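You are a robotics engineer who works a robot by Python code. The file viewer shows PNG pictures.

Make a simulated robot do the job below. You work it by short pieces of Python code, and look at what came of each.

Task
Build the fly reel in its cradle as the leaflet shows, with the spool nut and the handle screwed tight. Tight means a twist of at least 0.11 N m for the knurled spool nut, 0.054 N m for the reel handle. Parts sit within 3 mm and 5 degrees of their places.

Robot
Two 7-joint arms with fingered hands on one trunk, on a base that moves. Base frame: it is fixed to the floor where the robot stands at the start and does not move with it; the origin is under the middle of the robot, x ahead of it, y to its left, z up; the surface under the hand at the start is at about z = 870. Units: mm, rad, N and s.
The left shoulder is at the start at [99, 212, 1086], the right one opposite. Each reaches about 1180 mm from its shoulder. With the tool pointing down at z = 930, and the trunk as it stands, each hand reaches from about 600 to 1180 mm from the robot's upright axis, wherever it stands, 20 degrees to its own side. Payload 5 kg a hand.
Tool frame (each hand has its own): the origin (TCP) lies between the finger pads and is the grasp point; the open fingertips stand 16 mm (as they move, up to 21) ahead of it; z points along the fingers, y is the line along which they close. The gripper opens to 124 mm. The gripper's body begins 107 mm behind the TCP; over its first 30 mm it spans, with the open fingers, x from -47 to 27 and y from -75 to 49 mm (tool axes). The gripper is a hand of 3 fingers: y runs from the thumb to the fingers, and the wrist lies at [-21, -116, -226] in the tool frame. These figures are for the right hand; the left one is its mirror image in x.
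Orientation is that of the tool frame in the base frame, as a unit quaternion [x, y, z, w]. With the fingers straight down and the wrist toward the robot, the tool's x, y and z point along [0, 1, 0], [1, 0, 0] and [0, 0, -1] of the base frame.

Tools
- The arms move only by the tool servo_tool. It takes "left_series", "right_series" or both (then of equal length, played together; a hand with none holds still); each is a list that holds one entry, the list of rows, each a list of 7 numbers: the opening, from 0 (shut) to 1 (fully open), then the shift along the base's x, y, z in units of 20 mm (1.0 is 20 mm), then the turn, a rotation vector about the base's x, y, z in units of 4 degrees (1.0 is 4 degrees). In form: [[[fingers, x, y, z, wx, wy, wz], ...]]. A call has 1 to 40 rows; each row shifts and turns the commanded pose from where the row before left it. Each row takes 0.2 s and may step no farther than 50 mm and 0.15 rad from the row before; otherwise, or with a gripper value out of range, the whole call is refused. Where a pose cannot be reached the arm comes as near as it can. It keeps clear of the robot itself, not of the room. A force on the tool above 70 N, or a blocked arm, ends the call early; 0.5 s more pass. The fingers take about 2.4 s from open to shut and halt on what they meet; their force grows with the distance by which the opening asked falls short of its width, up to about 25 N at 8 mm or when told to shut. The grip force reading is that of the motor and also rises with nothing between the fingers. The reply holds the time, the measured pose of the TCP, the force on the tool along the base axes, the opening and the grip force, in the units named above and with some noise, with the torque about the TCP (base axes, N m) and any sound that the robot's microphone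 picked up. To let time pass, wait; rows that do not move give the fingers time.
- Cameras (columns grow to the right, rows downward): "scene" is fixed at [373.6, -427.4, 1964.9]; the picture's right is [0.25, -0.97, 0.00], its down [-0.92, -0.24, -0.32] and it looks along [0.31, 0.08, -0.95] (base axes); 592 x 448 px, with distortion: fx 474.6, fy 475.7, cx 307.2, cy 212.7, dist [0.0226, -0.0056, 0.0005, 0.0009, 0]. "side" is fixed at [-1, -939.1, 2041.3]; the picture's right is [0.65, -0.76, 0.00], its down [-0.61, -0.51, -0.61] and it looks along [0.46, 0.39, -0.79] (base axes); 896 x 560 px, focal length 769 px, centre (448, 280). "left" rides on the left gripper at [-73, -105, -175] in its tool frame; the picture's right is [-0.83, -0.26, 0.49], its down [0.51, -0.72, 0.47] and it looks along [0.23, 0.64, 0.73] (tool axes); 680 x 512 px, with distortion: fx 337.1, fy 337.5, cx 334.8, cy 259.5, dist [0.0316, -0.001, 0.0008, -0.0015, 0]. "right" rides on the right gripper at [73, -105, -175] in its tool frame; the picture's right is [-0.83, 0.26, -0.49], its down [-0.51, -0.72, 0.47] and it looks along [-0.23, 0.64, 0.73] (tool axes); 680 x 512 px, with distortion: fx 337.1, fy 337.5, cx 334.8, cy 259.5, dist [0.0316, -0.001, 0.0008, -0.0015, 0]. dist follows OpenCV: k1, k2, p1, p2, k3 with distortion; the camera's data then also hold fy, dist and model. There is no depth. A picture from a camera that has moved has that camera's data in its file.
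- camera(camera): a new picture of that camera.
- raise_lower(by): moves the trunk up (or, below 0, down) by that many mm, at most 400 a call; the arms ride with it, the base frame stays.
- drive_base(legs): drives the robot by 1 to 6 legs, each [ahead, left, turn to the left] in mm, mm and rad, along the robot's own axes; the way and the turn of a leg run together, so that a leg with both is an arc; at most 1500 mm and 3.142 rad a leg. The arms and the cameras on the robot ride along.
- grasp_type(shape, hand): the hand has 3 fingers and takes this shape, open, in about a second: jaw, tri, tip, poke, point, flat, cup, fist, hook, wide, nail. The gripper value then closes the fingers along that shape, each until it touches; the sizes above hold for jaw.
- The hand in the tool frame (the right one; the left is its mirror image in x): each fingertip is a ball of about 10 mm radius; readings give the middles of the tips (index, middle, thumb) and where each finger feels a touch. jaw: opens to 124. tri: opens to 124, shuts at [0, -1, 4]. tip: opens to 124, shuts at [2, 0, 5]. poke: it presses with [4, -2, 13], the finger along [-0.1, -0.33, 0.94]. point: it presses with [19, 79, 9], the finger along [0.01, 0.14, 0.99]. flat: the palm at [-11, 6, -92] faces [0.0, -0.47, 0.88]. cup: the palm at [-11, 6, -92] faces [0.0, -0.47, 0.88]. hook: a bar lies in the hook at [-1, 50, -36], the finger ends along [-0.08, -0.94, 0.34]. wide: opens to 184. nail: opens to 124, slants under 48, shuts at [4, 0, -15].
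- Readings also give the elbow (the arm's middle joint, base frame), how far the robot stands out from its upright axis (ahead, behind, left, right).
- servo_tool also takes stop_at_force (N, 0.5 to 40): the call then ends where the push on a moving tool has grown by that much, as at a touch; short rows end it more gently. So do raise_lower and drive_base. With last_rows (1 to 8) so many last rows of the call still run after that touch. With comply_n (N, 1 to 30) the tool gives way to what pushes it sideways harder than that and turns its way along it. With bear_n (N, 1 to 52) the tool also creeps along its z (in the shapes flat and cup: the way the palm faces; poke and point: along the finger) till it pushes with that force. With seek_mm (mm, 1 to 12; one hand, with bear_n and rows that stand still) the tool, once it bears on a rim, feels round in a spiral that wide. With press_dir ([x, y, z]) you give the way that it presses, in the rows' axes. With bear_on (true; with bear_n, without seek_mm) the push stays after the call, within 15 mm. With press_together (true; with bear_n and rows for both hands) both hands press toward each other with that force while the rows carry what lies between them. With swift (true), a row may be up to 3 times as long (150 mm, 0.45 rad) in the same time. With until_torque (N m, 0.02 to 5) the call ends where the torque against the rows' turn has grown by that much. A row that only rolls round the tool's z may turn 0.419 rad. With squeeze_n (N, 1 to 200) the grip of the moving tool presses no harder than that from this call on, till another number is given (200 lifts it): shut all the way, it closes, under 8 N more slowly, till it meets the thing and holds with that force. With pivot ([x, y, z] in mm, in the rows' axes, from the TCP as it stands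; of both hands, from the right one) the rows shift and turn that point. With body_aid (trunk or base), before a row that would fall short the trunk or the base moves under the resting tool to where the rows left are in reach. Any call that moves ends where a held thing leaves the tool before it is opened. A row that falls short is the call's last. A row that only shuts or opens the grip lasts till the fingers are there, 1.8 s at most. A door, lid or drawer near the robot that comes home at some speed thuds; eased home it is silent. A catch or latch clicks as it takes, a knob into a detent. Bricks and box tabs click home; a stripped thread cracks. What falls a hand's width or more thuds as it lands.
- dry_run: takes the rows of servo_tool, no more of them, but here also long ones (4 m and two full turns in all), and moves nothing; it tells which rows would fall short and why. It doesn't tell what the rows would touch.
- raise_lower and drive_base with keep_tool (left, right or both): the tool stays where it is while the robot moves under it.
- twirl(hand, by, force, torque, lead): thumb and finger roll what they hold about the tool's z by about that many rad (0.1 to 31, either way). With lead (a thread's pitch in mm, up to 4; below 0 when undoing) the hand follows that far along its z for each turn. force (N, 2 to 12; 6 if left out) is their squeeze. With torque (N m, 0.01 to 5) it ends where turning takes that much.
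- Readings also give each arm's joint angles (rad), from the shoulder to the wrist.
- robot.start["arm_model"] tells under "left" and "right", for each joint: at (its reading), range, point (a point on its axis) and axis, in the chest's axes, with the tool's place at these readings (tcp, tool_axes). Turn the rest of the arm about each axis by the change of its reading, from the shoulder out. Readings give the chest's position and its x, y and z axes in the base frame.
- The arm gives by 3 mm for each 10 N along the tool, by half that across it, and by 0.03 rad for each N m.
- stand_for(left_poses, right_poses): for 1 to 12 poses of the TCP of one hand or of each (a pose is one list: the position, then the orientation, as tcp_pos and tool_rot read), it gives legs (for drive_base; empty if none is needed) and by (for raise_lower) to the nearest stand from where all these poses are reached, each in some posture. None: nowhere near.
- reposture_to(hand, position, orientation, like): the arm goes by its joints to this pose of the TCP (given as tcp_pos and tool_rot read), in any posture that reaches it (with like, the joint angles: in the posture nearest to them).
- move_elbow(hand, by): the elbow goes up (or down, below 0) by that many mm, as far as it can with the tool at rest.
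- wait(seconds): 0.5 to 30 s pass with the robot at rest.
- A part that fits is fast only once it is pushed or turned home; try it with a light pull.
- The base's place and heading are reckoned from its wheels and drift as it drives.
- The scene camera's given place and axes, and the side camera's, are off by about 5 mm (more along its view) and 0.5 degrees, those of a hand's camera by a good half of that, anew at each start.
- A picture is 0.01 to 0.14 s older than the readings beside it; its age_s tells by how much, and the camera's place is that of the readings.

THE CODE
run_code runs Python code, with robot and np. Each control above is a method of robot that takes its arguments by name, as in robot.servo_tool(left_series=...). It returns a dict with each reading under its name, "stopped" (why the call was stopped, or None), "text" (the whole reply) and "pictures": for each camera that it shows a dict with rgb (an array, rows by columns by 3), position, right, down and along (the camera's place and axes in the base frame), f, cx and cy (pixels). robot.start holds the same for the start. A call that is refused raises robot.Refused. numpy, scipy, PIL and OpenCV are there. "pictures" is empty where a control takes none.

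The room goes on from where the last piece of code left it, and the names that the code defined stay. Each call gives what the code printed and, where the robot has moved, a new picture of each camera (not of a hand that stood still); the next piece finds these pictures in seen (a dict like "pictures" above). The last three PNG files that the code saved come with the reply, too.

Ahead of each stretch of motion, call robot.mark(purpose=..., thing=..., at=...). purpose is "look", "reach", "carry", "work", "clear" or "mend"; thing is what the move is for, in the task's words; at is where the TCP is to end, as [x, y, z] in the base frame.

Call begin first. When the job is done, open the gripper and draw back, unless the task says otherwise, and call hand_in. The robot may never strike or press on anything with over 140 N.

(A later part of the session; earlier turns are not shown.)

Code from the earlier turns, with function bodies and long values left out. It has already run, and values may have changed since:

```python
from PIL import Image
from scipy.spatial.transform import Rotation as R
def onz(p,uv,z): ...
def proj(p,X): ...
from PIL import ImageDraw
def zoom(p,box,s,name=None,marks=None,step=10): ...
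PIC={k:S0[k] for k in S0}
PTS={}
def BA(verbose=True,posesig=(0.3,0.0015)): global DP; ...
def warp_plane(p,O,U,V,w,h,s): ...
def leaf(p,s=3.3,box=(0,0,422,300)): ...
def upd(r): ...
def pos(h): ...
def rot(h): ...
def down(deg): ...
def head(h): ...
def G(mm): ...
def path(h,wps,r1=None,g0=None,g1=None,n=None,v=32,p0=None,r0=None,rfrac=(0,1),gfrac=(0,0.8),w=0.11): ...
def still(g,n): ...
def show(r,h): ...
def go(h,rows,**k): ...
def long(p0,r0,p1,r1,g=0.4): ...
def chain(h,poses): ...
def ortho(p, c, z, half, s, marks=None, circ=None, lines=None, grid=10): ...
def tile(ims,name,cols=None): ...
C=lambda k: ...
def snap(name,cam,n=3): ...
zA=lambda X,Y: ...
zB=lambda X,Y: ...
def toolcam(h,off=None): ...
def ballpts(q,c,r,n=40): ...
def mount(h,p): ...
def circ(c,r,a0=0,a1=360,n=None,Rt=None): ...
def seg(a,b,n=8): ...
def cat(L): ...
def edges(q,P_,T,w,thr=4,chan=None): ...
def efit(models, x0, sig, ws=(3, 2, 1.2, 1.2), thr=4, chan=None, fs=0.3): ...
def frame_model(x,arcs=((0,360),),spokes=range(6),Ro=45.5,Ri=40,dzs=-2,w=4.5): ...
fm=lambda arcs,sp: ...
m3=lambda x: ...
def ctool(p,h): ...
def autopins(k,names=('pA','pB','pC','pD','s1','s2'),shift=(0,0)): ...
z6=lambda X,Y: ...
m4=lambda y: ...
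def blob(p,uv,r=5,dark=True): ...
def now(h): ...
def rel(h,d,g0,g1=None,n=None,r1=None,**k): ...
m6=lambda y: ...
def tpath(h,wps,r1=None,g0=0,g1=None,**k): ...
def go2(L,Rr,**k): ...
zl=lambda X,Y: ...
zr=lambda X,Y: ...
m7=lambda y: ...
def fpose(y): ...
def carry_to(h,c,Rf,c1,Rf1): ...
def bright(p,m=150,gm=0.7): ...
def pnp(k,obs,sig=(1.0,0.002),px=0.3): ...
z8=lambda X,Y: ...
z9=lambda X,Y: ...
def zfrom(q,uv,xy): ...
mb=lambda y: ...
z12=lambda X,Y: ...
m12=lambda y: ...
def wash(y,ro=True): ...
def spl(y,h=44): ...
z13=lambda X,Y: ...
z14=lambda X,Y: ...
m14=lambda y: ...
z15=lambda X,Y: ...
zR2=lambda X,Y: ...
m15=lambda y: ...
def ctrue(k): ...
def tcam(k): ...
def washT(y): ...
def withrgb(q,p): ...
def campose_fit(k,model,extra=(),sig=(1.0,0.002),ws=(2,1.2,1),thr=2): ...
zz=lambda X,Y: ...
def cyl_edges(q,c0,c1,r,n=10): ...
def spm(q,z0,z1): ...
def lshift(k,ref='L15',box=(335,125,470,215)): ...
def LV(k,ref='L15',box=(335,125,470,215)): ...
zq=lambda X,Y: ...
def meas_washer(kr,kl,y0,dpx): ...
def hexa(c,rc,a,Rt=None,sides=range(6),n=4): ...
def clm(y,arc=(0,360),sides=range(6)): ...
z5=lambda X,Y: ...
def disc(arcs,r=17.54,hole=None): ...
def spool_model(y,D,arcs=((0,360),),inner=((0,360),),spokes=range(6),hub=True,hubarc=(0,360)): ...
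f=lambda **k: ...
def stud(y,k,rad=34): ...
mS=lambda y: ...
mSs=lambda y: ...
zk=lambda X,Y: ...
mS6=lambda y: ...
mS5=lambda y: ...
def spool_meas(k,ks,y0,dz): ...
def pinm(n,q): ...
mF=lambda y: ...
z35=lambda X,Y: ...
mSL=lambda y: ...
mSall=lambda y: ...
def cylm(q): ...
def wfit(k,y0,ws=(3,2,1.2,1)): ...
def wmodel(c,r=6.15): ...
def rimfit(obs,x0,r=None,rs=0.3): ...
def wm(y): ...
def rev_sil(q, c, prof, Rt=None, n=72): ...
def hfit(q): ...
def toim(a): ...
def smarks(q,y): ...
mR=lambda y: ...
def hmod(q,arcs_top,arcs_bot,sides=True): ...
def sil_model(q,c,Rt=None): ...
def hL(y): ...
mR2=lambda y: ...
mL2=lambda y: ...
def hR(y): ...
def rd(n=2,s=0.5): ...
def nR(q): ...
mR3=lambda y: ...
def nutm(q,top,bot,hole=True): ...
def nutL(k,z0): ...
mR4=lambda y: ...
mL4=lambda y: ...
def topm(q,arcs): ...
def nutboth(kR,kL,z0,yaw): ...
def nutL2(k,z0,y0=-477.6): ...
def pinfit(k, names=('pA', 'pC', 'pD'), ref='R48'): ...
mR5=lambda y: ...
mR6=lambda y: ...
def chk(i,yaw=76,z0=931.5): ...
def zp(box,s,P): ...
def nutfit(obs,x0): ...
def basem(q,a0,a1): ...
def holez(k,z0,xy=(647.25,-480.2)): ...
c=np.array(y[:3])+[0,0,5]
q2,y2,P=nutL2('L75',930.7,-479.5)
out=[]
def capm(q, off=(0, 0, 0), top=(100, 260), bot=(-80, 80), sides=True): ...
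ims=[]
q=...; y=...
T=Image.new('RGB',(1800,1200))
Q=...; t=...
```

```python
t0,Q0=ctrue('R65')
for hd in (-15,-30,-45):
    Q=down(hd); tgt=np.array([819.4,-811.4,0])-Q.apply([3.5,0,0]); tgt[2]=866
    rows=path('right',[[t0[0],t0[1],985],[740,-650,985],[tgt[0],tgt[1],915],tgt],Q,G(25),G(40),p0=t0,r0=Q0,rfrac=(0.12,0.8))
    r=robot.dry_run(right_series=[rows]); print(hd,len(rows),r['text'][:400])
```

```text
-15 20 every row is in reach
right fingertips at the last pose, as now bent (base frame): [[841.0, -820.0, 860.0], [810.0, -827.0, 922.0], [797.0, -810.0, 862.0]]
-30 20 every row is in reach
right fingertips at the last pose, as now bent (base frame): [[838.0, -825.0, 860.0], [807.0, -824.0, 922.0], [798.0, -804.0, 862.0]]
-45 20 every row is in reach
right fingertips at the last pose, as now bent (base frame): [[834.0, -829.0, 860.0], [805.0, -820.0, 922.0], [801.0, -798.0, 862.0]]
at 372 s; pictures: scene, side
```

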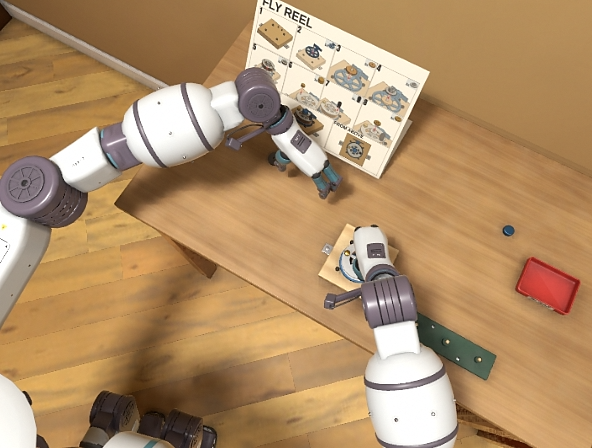

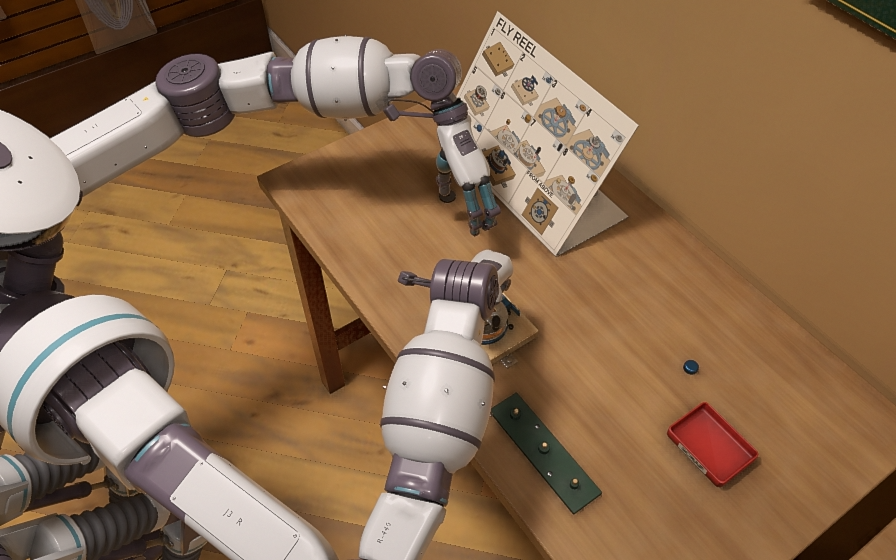

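```python
Q=down(-15); CAP=np.array([819.4,-811.4,870.8]); tg=CAP-Q.apply([3.5,0,0]); tg[2]=915
robot.mark(purpose='reach',thing='knurled spool nut (blue)',at=[float(tg[0]),float(tg[1]),867.0])
t0,Q0=ctrue('R65')
rows=path('right',[[t0[0],t0[1],965],[t0[0]+4,t0[1]-8,988],[740,-655,985],[tg[0]-6,tg[1]+12,940],tg],Q,G(27),G(70),p0=t0,r0=Q0,rfrac=(0.12,0.8),gfrac=(0.3,0.9),n=20)
P=t0+np.cumsum(np.array(rows)[:,1:4]*20,0); print(P[:7].round(1))
r=go('right',rows)
r=upd(robot.grasp_type(shape='nail',hand='right')); show(r,'right')
snap('R66','right',3); snap('L76','left',3)
q=C('R66'); t,Qt=ctrue('R66'); print(t)
y=efit([capm(q)],[819.4,-811.4,870.8,12.6,10.6,11],[3,3,0.05,0.3,0.3,0.3],ws=(4,3,2,1.2,1.2))
uv=proj(q,CAP)[0]
zoom(bright(q,220,0.8),(uv[0]-60,uv[1]-60,uv[0]+60,uv[1]+60),8,'a.png',marks=list(proj(q,capm(q)[1](y)[0])))
print('in tool',Qt.inv().apply(y[:3]-t))
```

```text
[[ 646.3 -480.3  954.5]
 [ 646.4 -480.6  968.7]
 [ 648.8 -485.4  985.1]
 [ 657.5 -502.1  987.9]
 [ 668.2 -521.8  987.8]
 [ 679.9 -543.3  987.5]
 [ 692.4 -566.1  987.1]]
stopped: None | t 376.2
right [ 819.5 -815.1  914.8] head -15.43 tilt [ 0.12 -0.34] F [-0.5, 0.0, 0.2] M [0.0, -0.01, -0.04] gap 68.8 gf 0.0 tips [[0.7, 43.3, 5.1], [-13.0, -5.0, -57.2], [0.2, -45.8, 3.7]]
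  > right joints allow a turn about the tool's z of: [1.92, -0.698]
stopped: None | t 377.1
right [ 819.4 -814.7  914.8] head -15.43 tilt [ 0.28 -0.36] F [0.0, -0.1, 1.6] M [0.01, -0.02, 0.0] gap 119.5 gf 0.0 tips [[0.6, 70.9, 2.3], [-13.0, -5.0, -57.2], [0.8, -71.6, 1.7]]
[ 818.78 -814.88  915.14]
fit [ 819.57 -811.94  870.8    12.75   10.58   11.28] +- [0.11 0.13 0.05 0.09 0.3  0.24] n 32 med|r| 0.12
in tool [ 3.27 -0.19 44.33]
at 377 s; pictures: scene, right, side, a.png
```

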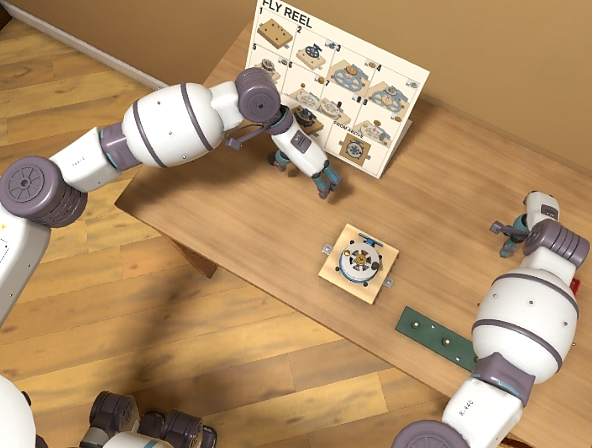

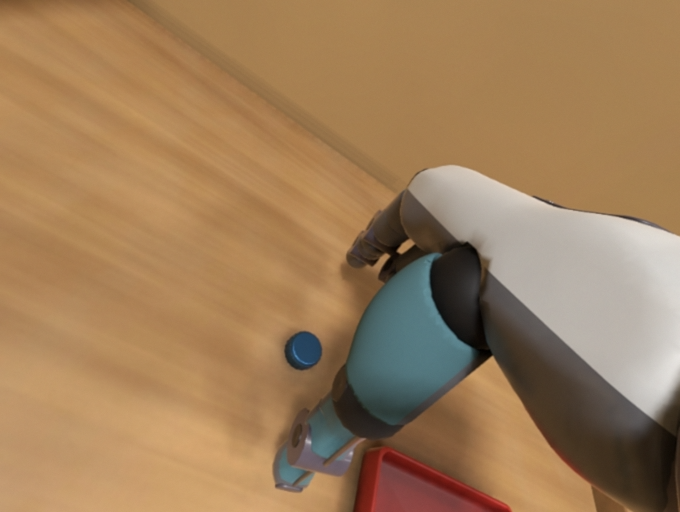

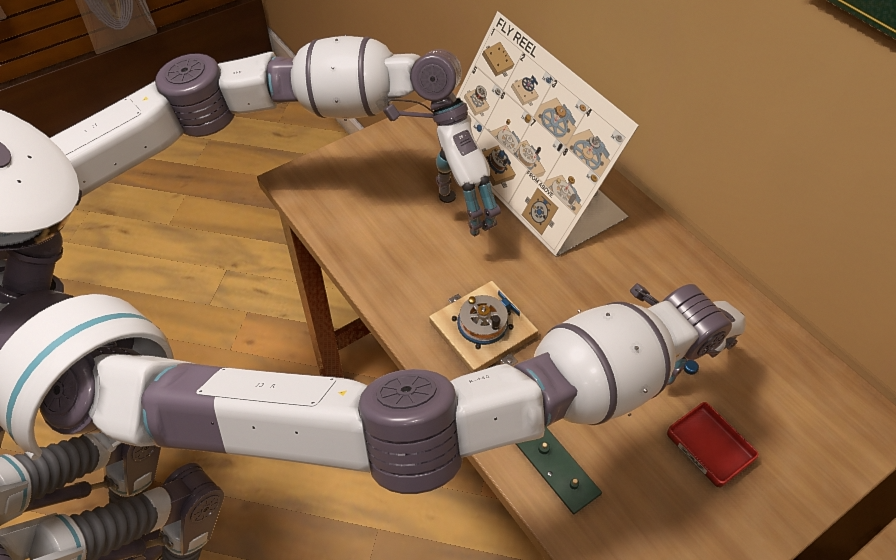

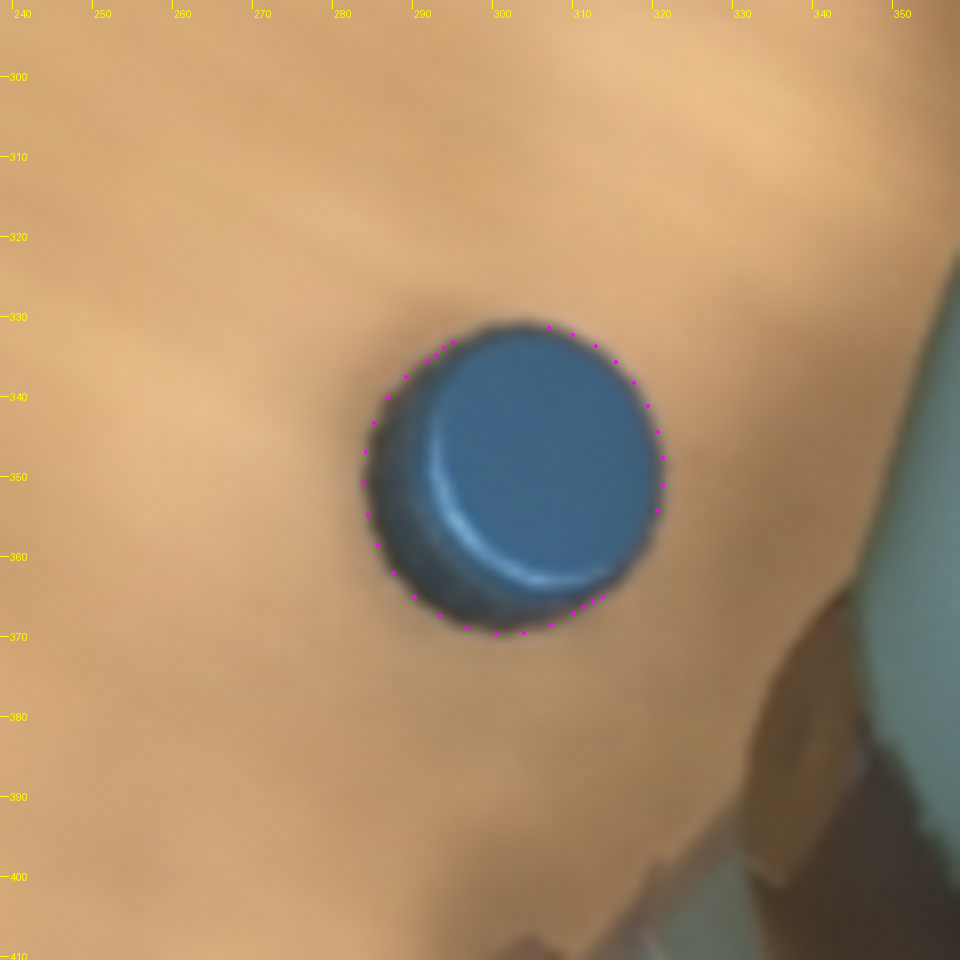

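```python
rows=[[G(35),0,0,-d/20,0,0,0] for d in [1,2,3,3,3,3,3,2,2]]
r=go('right',rows)
snap('R67','right',3)
q=C('R67'); t,Qt=ctrue('R67'); print(t)
y=efit([capm(q,top=(100,260),bot=(-80,20))],[819.4,-811.6,870.8,12.7,10.6,11.1],[3,3,0.05,0.1,0.2,0.2],ws=(3,2,1.2,1.2))
zoom(bright(q,220,0.8),(260,270,400,410),7,'a.png',marks=list(proj(q,capm(q)[1](y)[0])))
print('in tool',Qt.inv().apply(y[:3]-t))
```

```text
stopped: None | t 379.4
right [ 820.2 -814.6  891.4] head -15.43 tilt [ 0.28 -0.36] F [-0.3, 0.2, -0.3] M [-0.01, -0.01, 0.03] gap 35.5 gf 0.0 tips [[4.0, 26.7, -14.7], [-13.0, -3.5, -56.0], [2.3, -29.2, -16.0]]
  > right joints allow a turn about the tool's z of: [1.92, -0.698]
[ 817.02 -814.6   892.37]
fit [ 817.55 -811.63  870.8    12.69   10.56   11.15] +- [0.1  0.12 0.05 0.09 0.19 0.15] n 29 med|r| 0.11
in tool [ 3.12 -0.34 21.55]
at 379 s; pictures: scene, right, side, a.png
```

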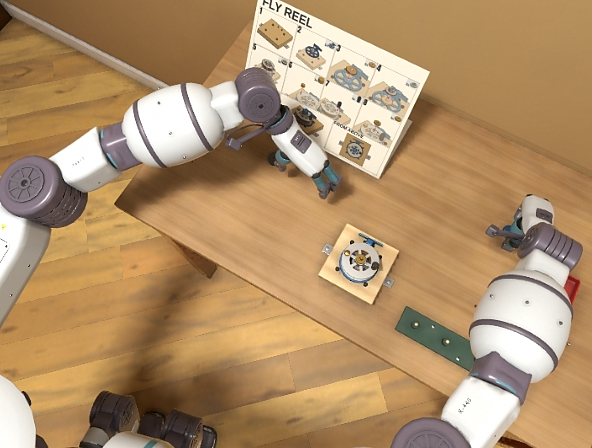

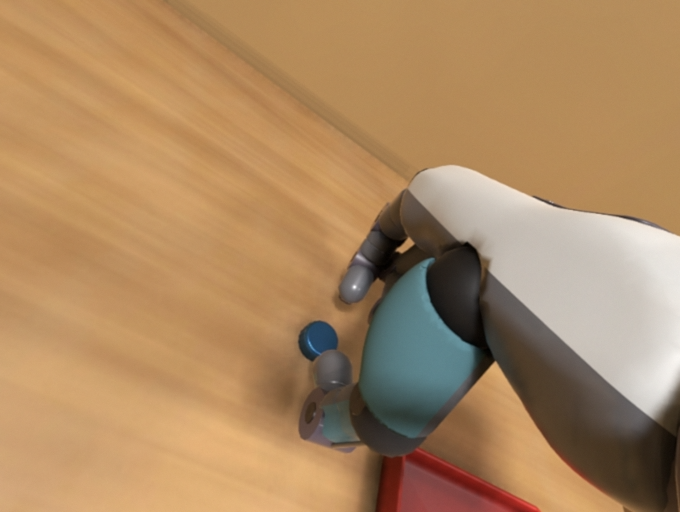

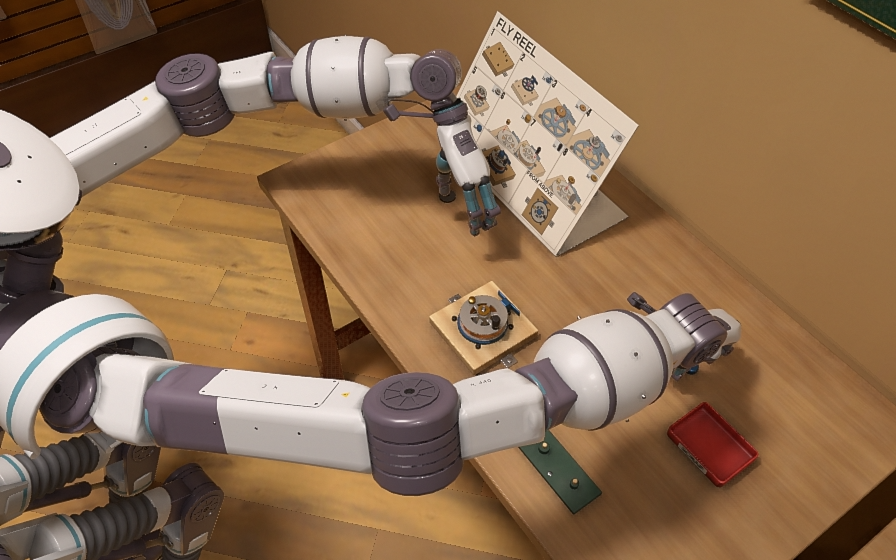

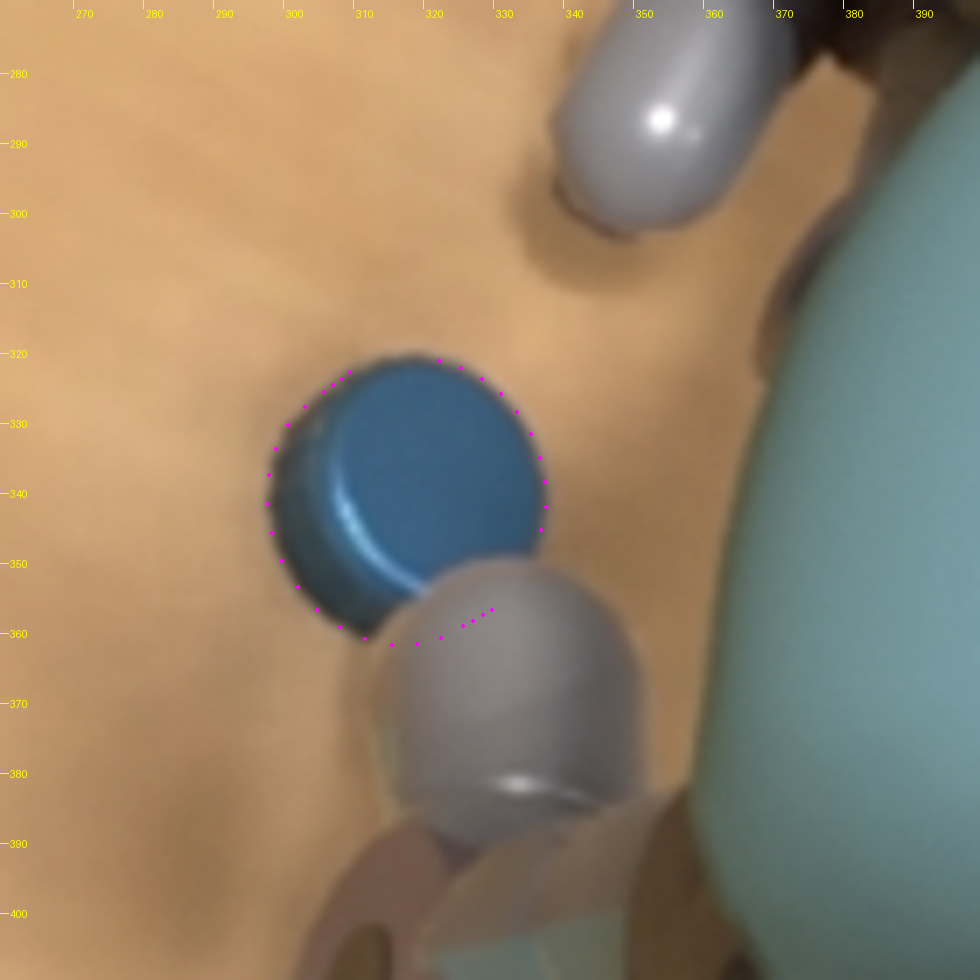

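```python
dy=Q.apply([0,0.6,0])
rows=[[G(35),dy[0]/60,dy[1]/60,-5/20,0,0,0]]*3+[[G(35),0,0,-d/20,0,0,0] for d in [4,3,2,1.5,1,1,1,1]]
r=go('right',rows,stop_at_force=3)
snap('R68','right',3)
q=C('R68'); t,Qt=ctrue('R68'); print(t)
y=efit([capm(q,top=(100,240),bot=(-80,0))],[819,-811.6,870.8,12.7,10.6,11.1],[3,3,0.05,0.1,0.2,0.2],ws=(3,2,1.2,1.2))
zoom(bright(q,220,0.8),(260,270,400,410),7,'a.png',marks=list(proj(q,capm(q)[1](y)[0])))
print('in tool',Qt.inv().apply(y[:3]-t))
```

```text
stopped: stopped in row 11 (right hand): the force on the tool changed by as much as was asked; the commanded pose now lies on the row's line, as far along as the tool got | t 382.4
right [ 820.1 -815.7  864.7] head -15.43 tilt [ 0.28 -0.36] F [0.0, 1.0, 2.4] M [0.02, -0.08, 0.01] gap 34.9 gf 0.0 tips [[3.9, 27.1, -13.7], [-12.5, -4.0, -55.8], [1.8, -28.2, -16.0]]
  > right_touch: [[9.2, 22.4, -3.4], -, -]
  > right joints allow a turn about the tool's z of: [1.92, -0.698]
  > stopped in row 11 (right hand): the force on the tool changed by as much as was asked; the commanded pose now lies on the row's line, as far along as the tool got
[ 820.08 -814.43  866.64]
fit [ 820.16 -810.13  870.8    12.43   10.59   11.08] +- [0.11 0.11 0.05 0.09 0.17 0.15] n 32 med|r| 0.10
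in tool [ 4.15 -1.05 -4.17]
at 382 s; pictures: scene, right, side, a.png
```

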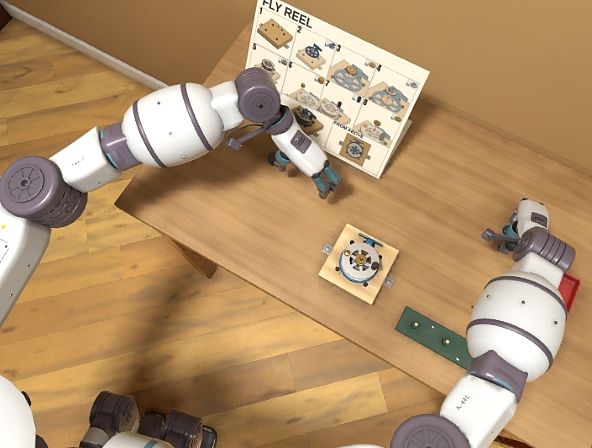

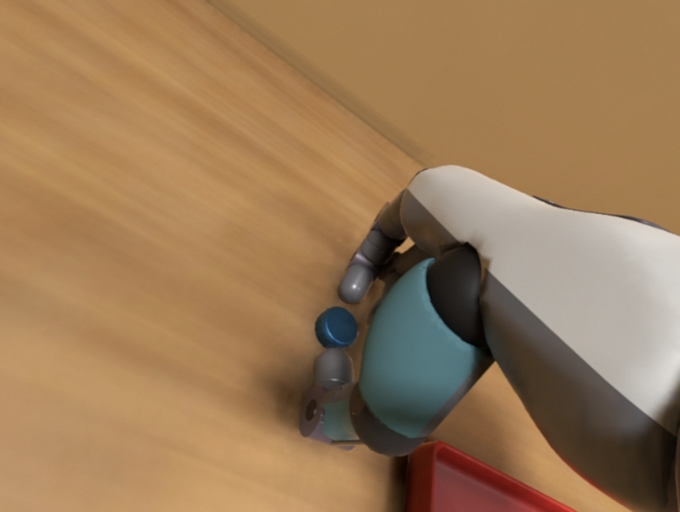

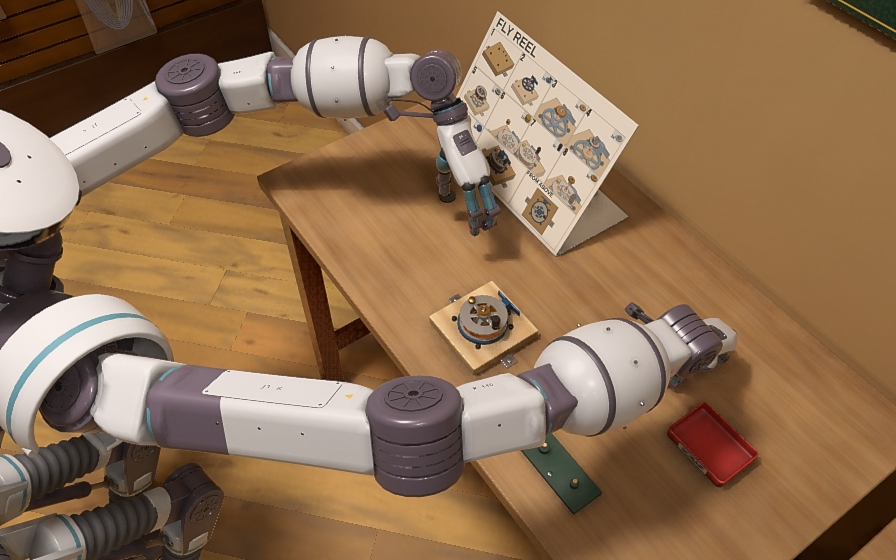

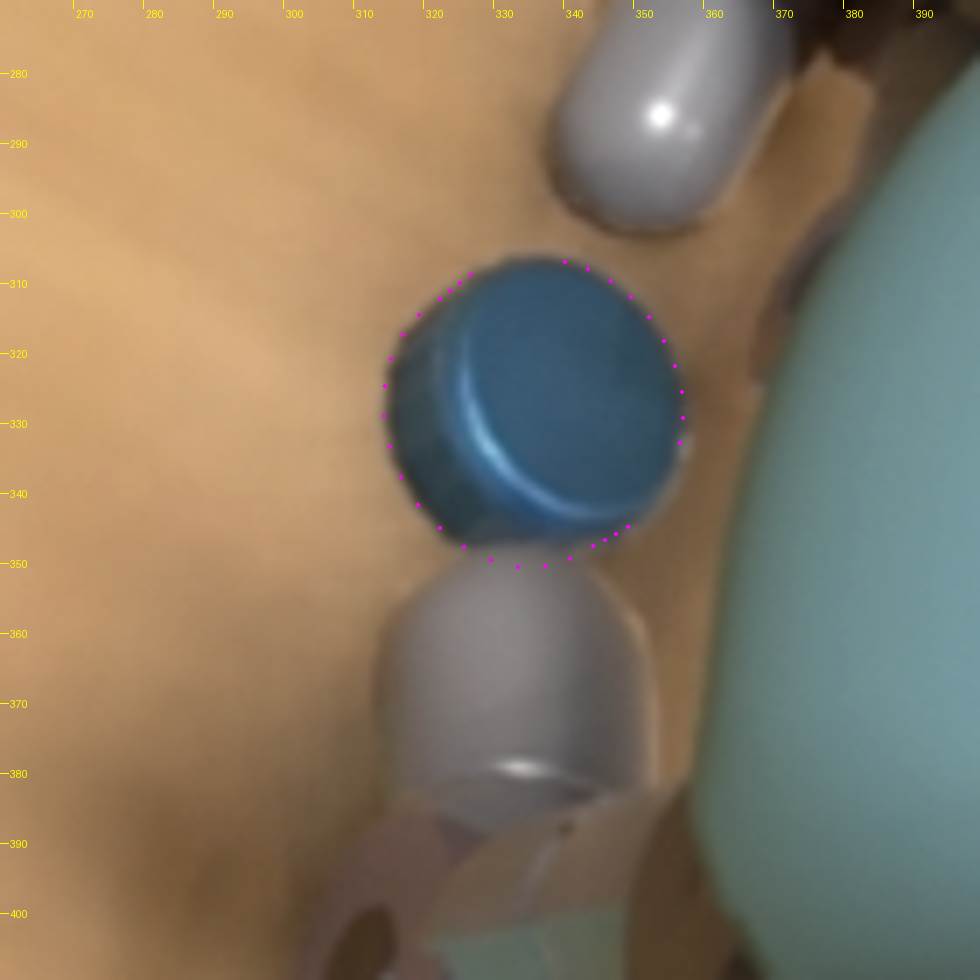

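```python
r=go('right',still(0,6),squeeze_n=5,bear_n=3)
snap('R69','right',3)
q=C('R69'); t,Qt=ctrue('R69'); print(t)
y=efit([capm(q,top=(100,170),bot=(-80,0))],[820,-810.6,870.8,12.6,10.6,11.1],[3,3,0.05,0.1,0.2,0.2],ws=(3,2,1.2,1.2))
zoom(bright(q,220,0.8),(280,270,400,390),8,'a.png',marks=list(proj(q,capm(q)[1](y)[0])))
print('in tool',Qt.inv().apply(y[:3]-t))
```

```text
stopped: None | t 385.4
right [ 819.5 -814.8  865.7] head -15.53 tilt [ 0.28 -0.36] F [0.5, -1.1, 4.2] M [-0.01, -0.04, -0.02] gap 20.4 gf 5.6 tips [[5.3, 18.5, -14.9], [-13.1, -3.9, -67.9], [2.6, -23.0, -18.2]]
  > left_mean force: [-0.08, 0.12, -0.11]
  > right_mean force: [0.18, -0.71, 3.45]
  > right_touch: [[7.7, 12.3, -9.2], -, [2.9, -13.5, -15.0]]
  > right joints allow a turn about the tool's z of: [1.92, -0.698]
[ 819.47 -815.29  865.27]
fit [ 819.54 -810.25  870.8    12.33   10.61   11.08] +- [0.14 0.13 0.05 0.11 0.18 0.15] n 30 med|r| 0.09
in tool [ 4.85 -1.25 -5.55]
at 385 s; pictures: scene, right, side, a.png
```

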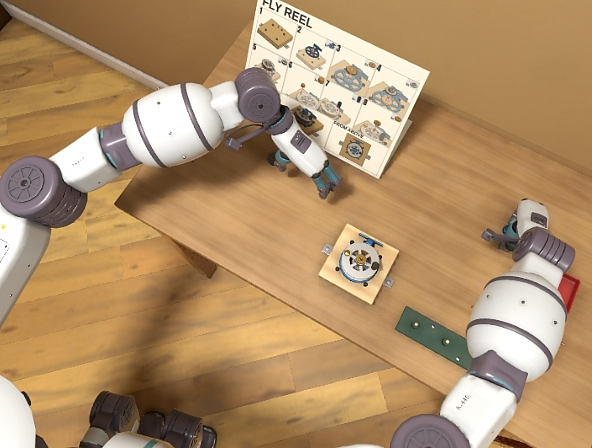

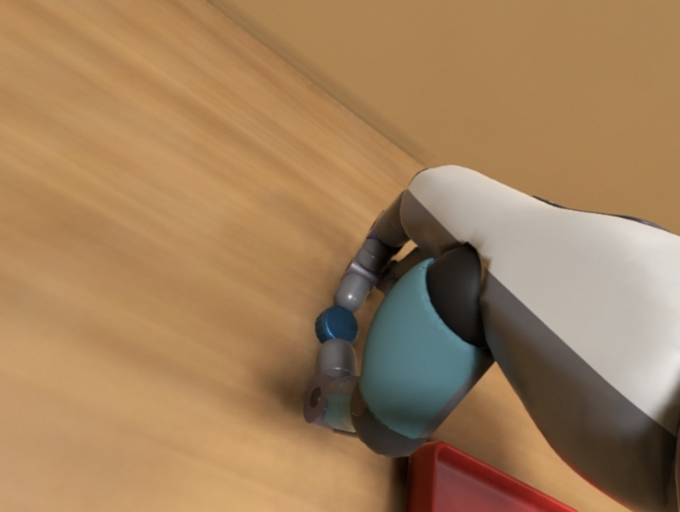

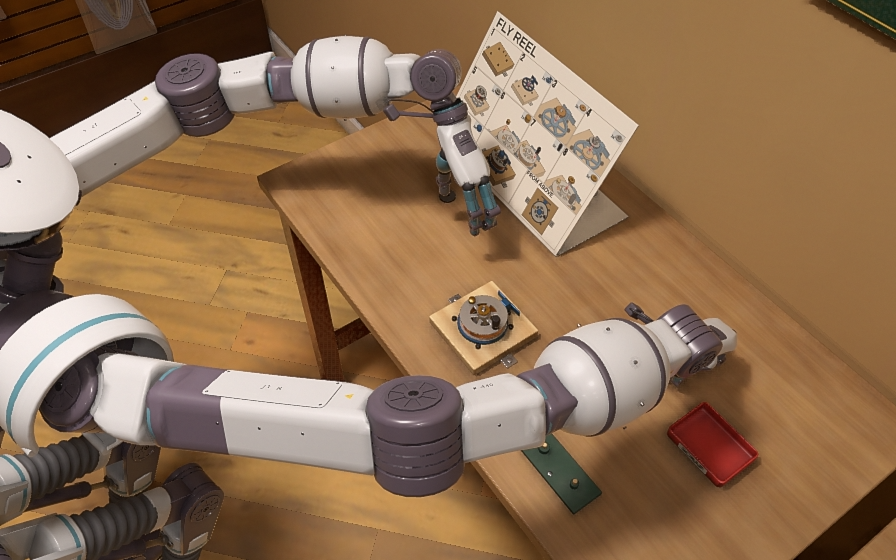

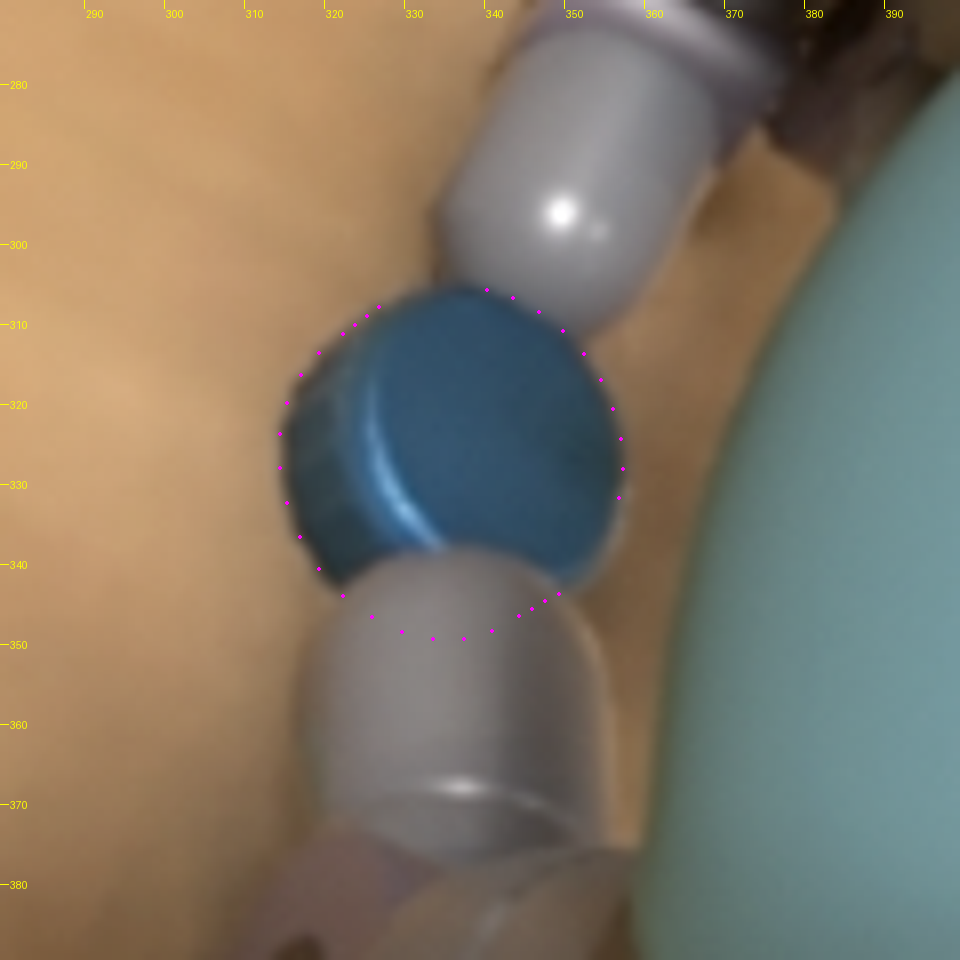

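```python
robot.mark(purpose='carry',thing='knurled spool nut (blue)',at=[646.0,-484.0,935.0])
r=go('right',[[0,0,0,d/20,0,0,0] for d in [3,6,8]])
snap('R70','right',3)
q=C('R70'); t,Qt=ctrue('R70'); print(t)
c0=t+Qt.apply([4.4,-1,-4.3])
y=efit([capm(q,top=(100,170),bot=(-80,0))],list(c0)+[12.5,10.6,11.1,0,0],[2,2,0.5,0.1,0.1,0.1,4,4],ws=(3,2,1.2,1.2))
T=Image.new('RGB',(1600,800))
T.paste(zoom(bright(C('R69'),220,0.8),(295,285,375,365),10),(0,0))
T.paste(zoom(bright(q,220,0.8),(295,285,375,365),10,marks=list(proj(q,capm(q)[1](y)[0]))),(800,0)); T.save('a.png')
print('in tool',Qt.inv().apply(y[:3]-t))
```

```text
stopped: None | t 386.4
right [ 819.  -815.8  880.6] head -15.37 tilt [ 0.21 -0.27] F [0.9, 0.2, 0.2] M [0.02, -0.01, 0.03] gap 20.3 gf 4.2 tips [[4.6, 17.8, -14.7], [-12.7, -2.9, -68.9], [2.6, -23.0, -18.2]]
  > right_touch: [[6.6, 11.0, -14.4], -, [3.0, -14.0, -14.3]]
  > right joints allow a turn about the tool's z of: [1.92, -0.698]
[ 818.49 -816.28  881.93]
fit [ 818.85 -811.72  886.37   12.54   10.62   11.14   -2.47    0.14] +- [0.38 0.39 0.52 0.08 0.1  0.1  2.97 2.96] n 30 med|r| 0.11
in tool [ 4.47 -0.86 -4.46]
at 386 s; pictures: scene, right, side, a.png
```

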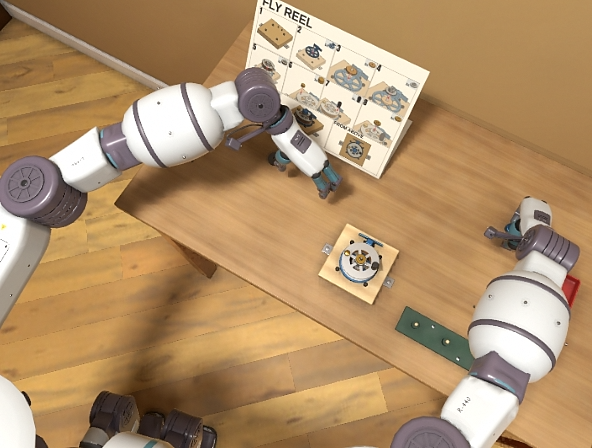

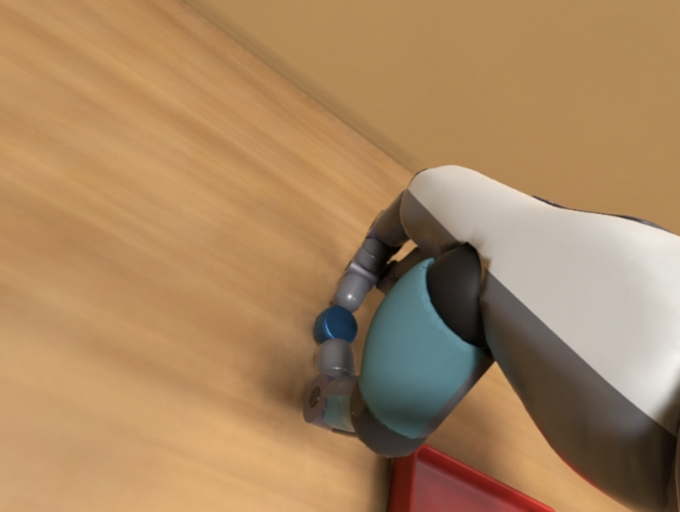

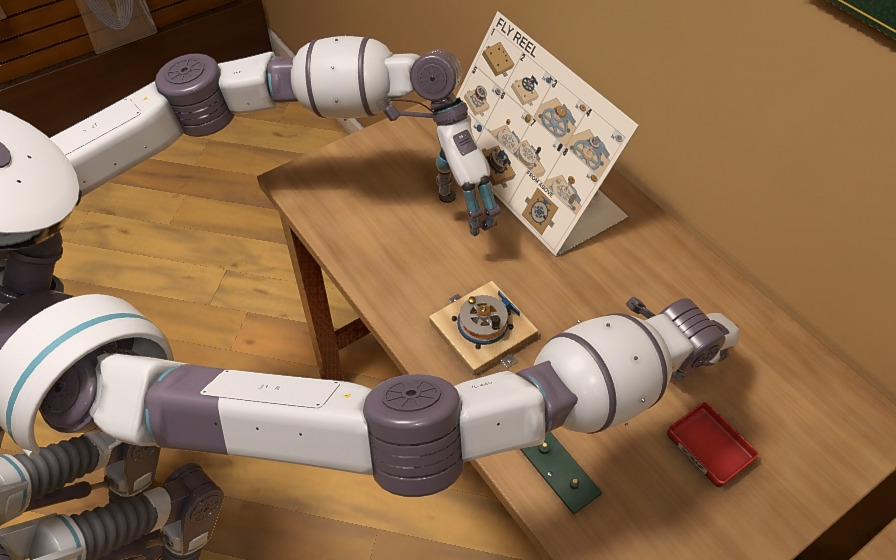

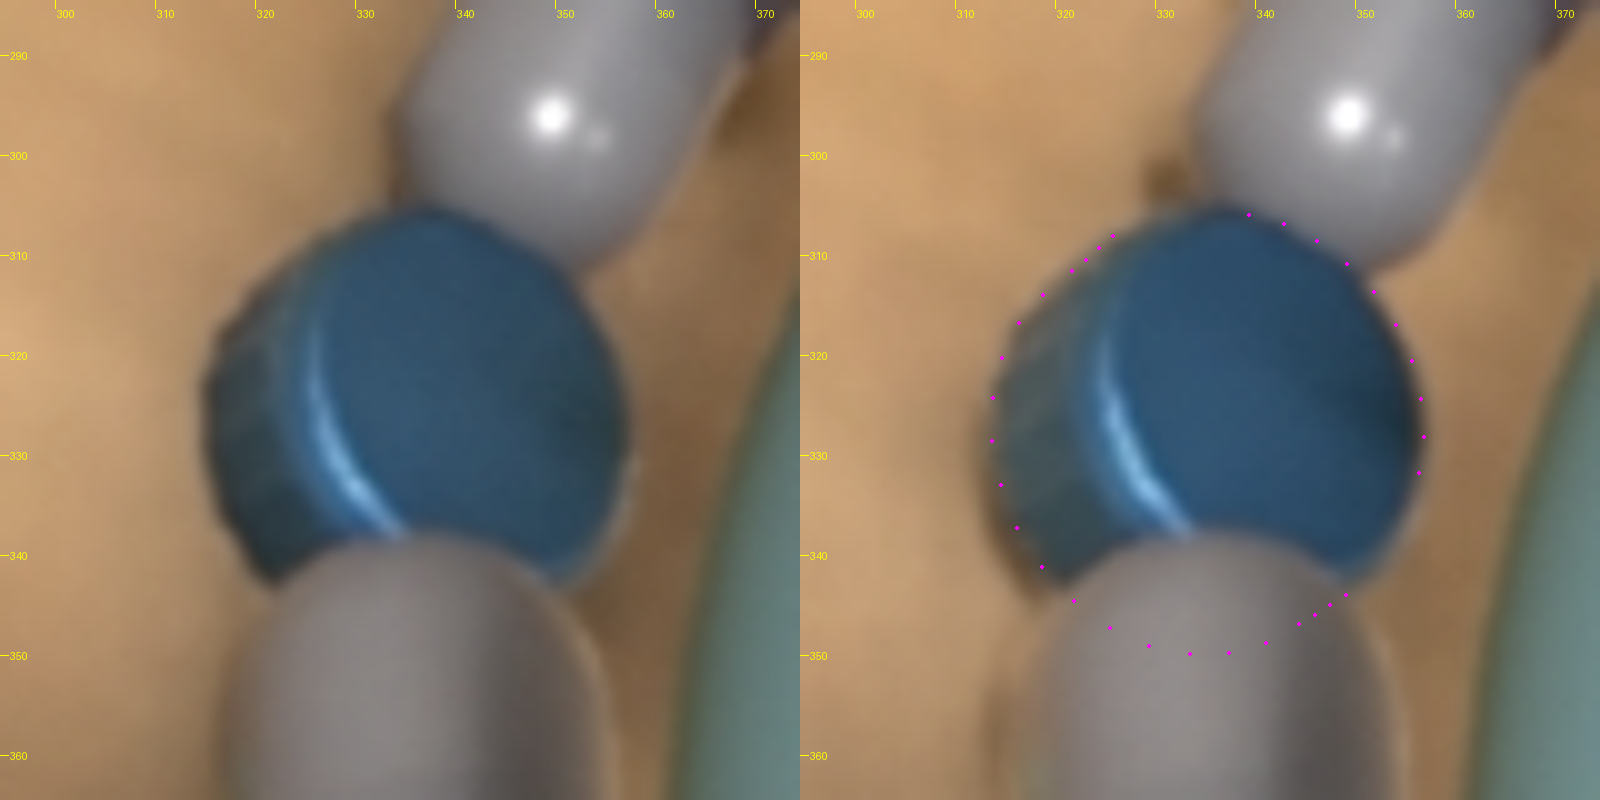

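```python
NT=np.array([4.4,-0.9,-4.3]); Q=down(-15)
SP=np.array([646.6,-479.5]); tg=np.r_[SP,953]-Q.apply(NT)
t0,Q0=ctrue('R70')
rows=path('right',[[t0[0]-3,t0[1]+6,915],[770,-715,968],[tg[0]+12,tg[1]-24,976],[tg[0],tg[1],962],tg],Q,0,0,p0=t0,r0=Q0,n=22)
P=t0+np.cumsum(np.array(rows)[:,1:4]*20,0); print(P[-8:].round(1))
r=go('right',rows)
snap('R71','right',4); snap('L77','left',4)
print(pinfit('R71',names=('pC','pD')))
q=C('R71'); t,Qt=ctrue('R71')
zoom(bright(q,220,0.8),(270,280,380,390),9,'a.png')
qL=LV('L77','L35',(335,178,470,225)); qL0=LV('L76','L35',(335,178,470,225))
T=Image.new('RGB',(1600,900))
T.paste(zoom(bright(qL0,220,0.8),(320,70,400,160),10),(0,0)); T.paste(zoom(bright(qL,220,0.8),(320,70,400,160),10),(800,0)); T.save('b.png')
```

```text
[[ 692.8 -572.3  975.2]
 [ 681.8 -552.3  975.6]
 [ 671.7 -533.6  975.9]
 [ 662.6 -516.3  976. ]
 [ 654.7 -500.8  974.8]
 [ 648.6 -488.5  968.7]
 [ 646.3 -484.   958.2]
 [ 646.3 -484.   948.7]]
stopped: None | t 391.2
right [ 648.6 -484.7  945.8] head -15.02 tilt [ 0.3 -0.2] F [0.1, 0.6, 0.7] M [0.0, 0.01, -0.01] gap 20.3 gf 4.9 tips [[4.6, 17.8, -14.7], [-12.7, -2.9, -68.9], [2.6, -23.0, -18.2]]
  > right_touch: [[6.1, 11.5, -13.9], -, [2.9, -13.7, -13.5]]
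  > right joints allow a turn about the tool's z of: [2.443, -3.665]
R71 dp [0.4  0.37 0.68] [ 0.03  0.   -0.07] res [ 0.   0.3 -0.  -0.3]
[ 647.83 -483.81  947.32]
at 391 s; pictures: scene, right, side, a.png, b.png
```

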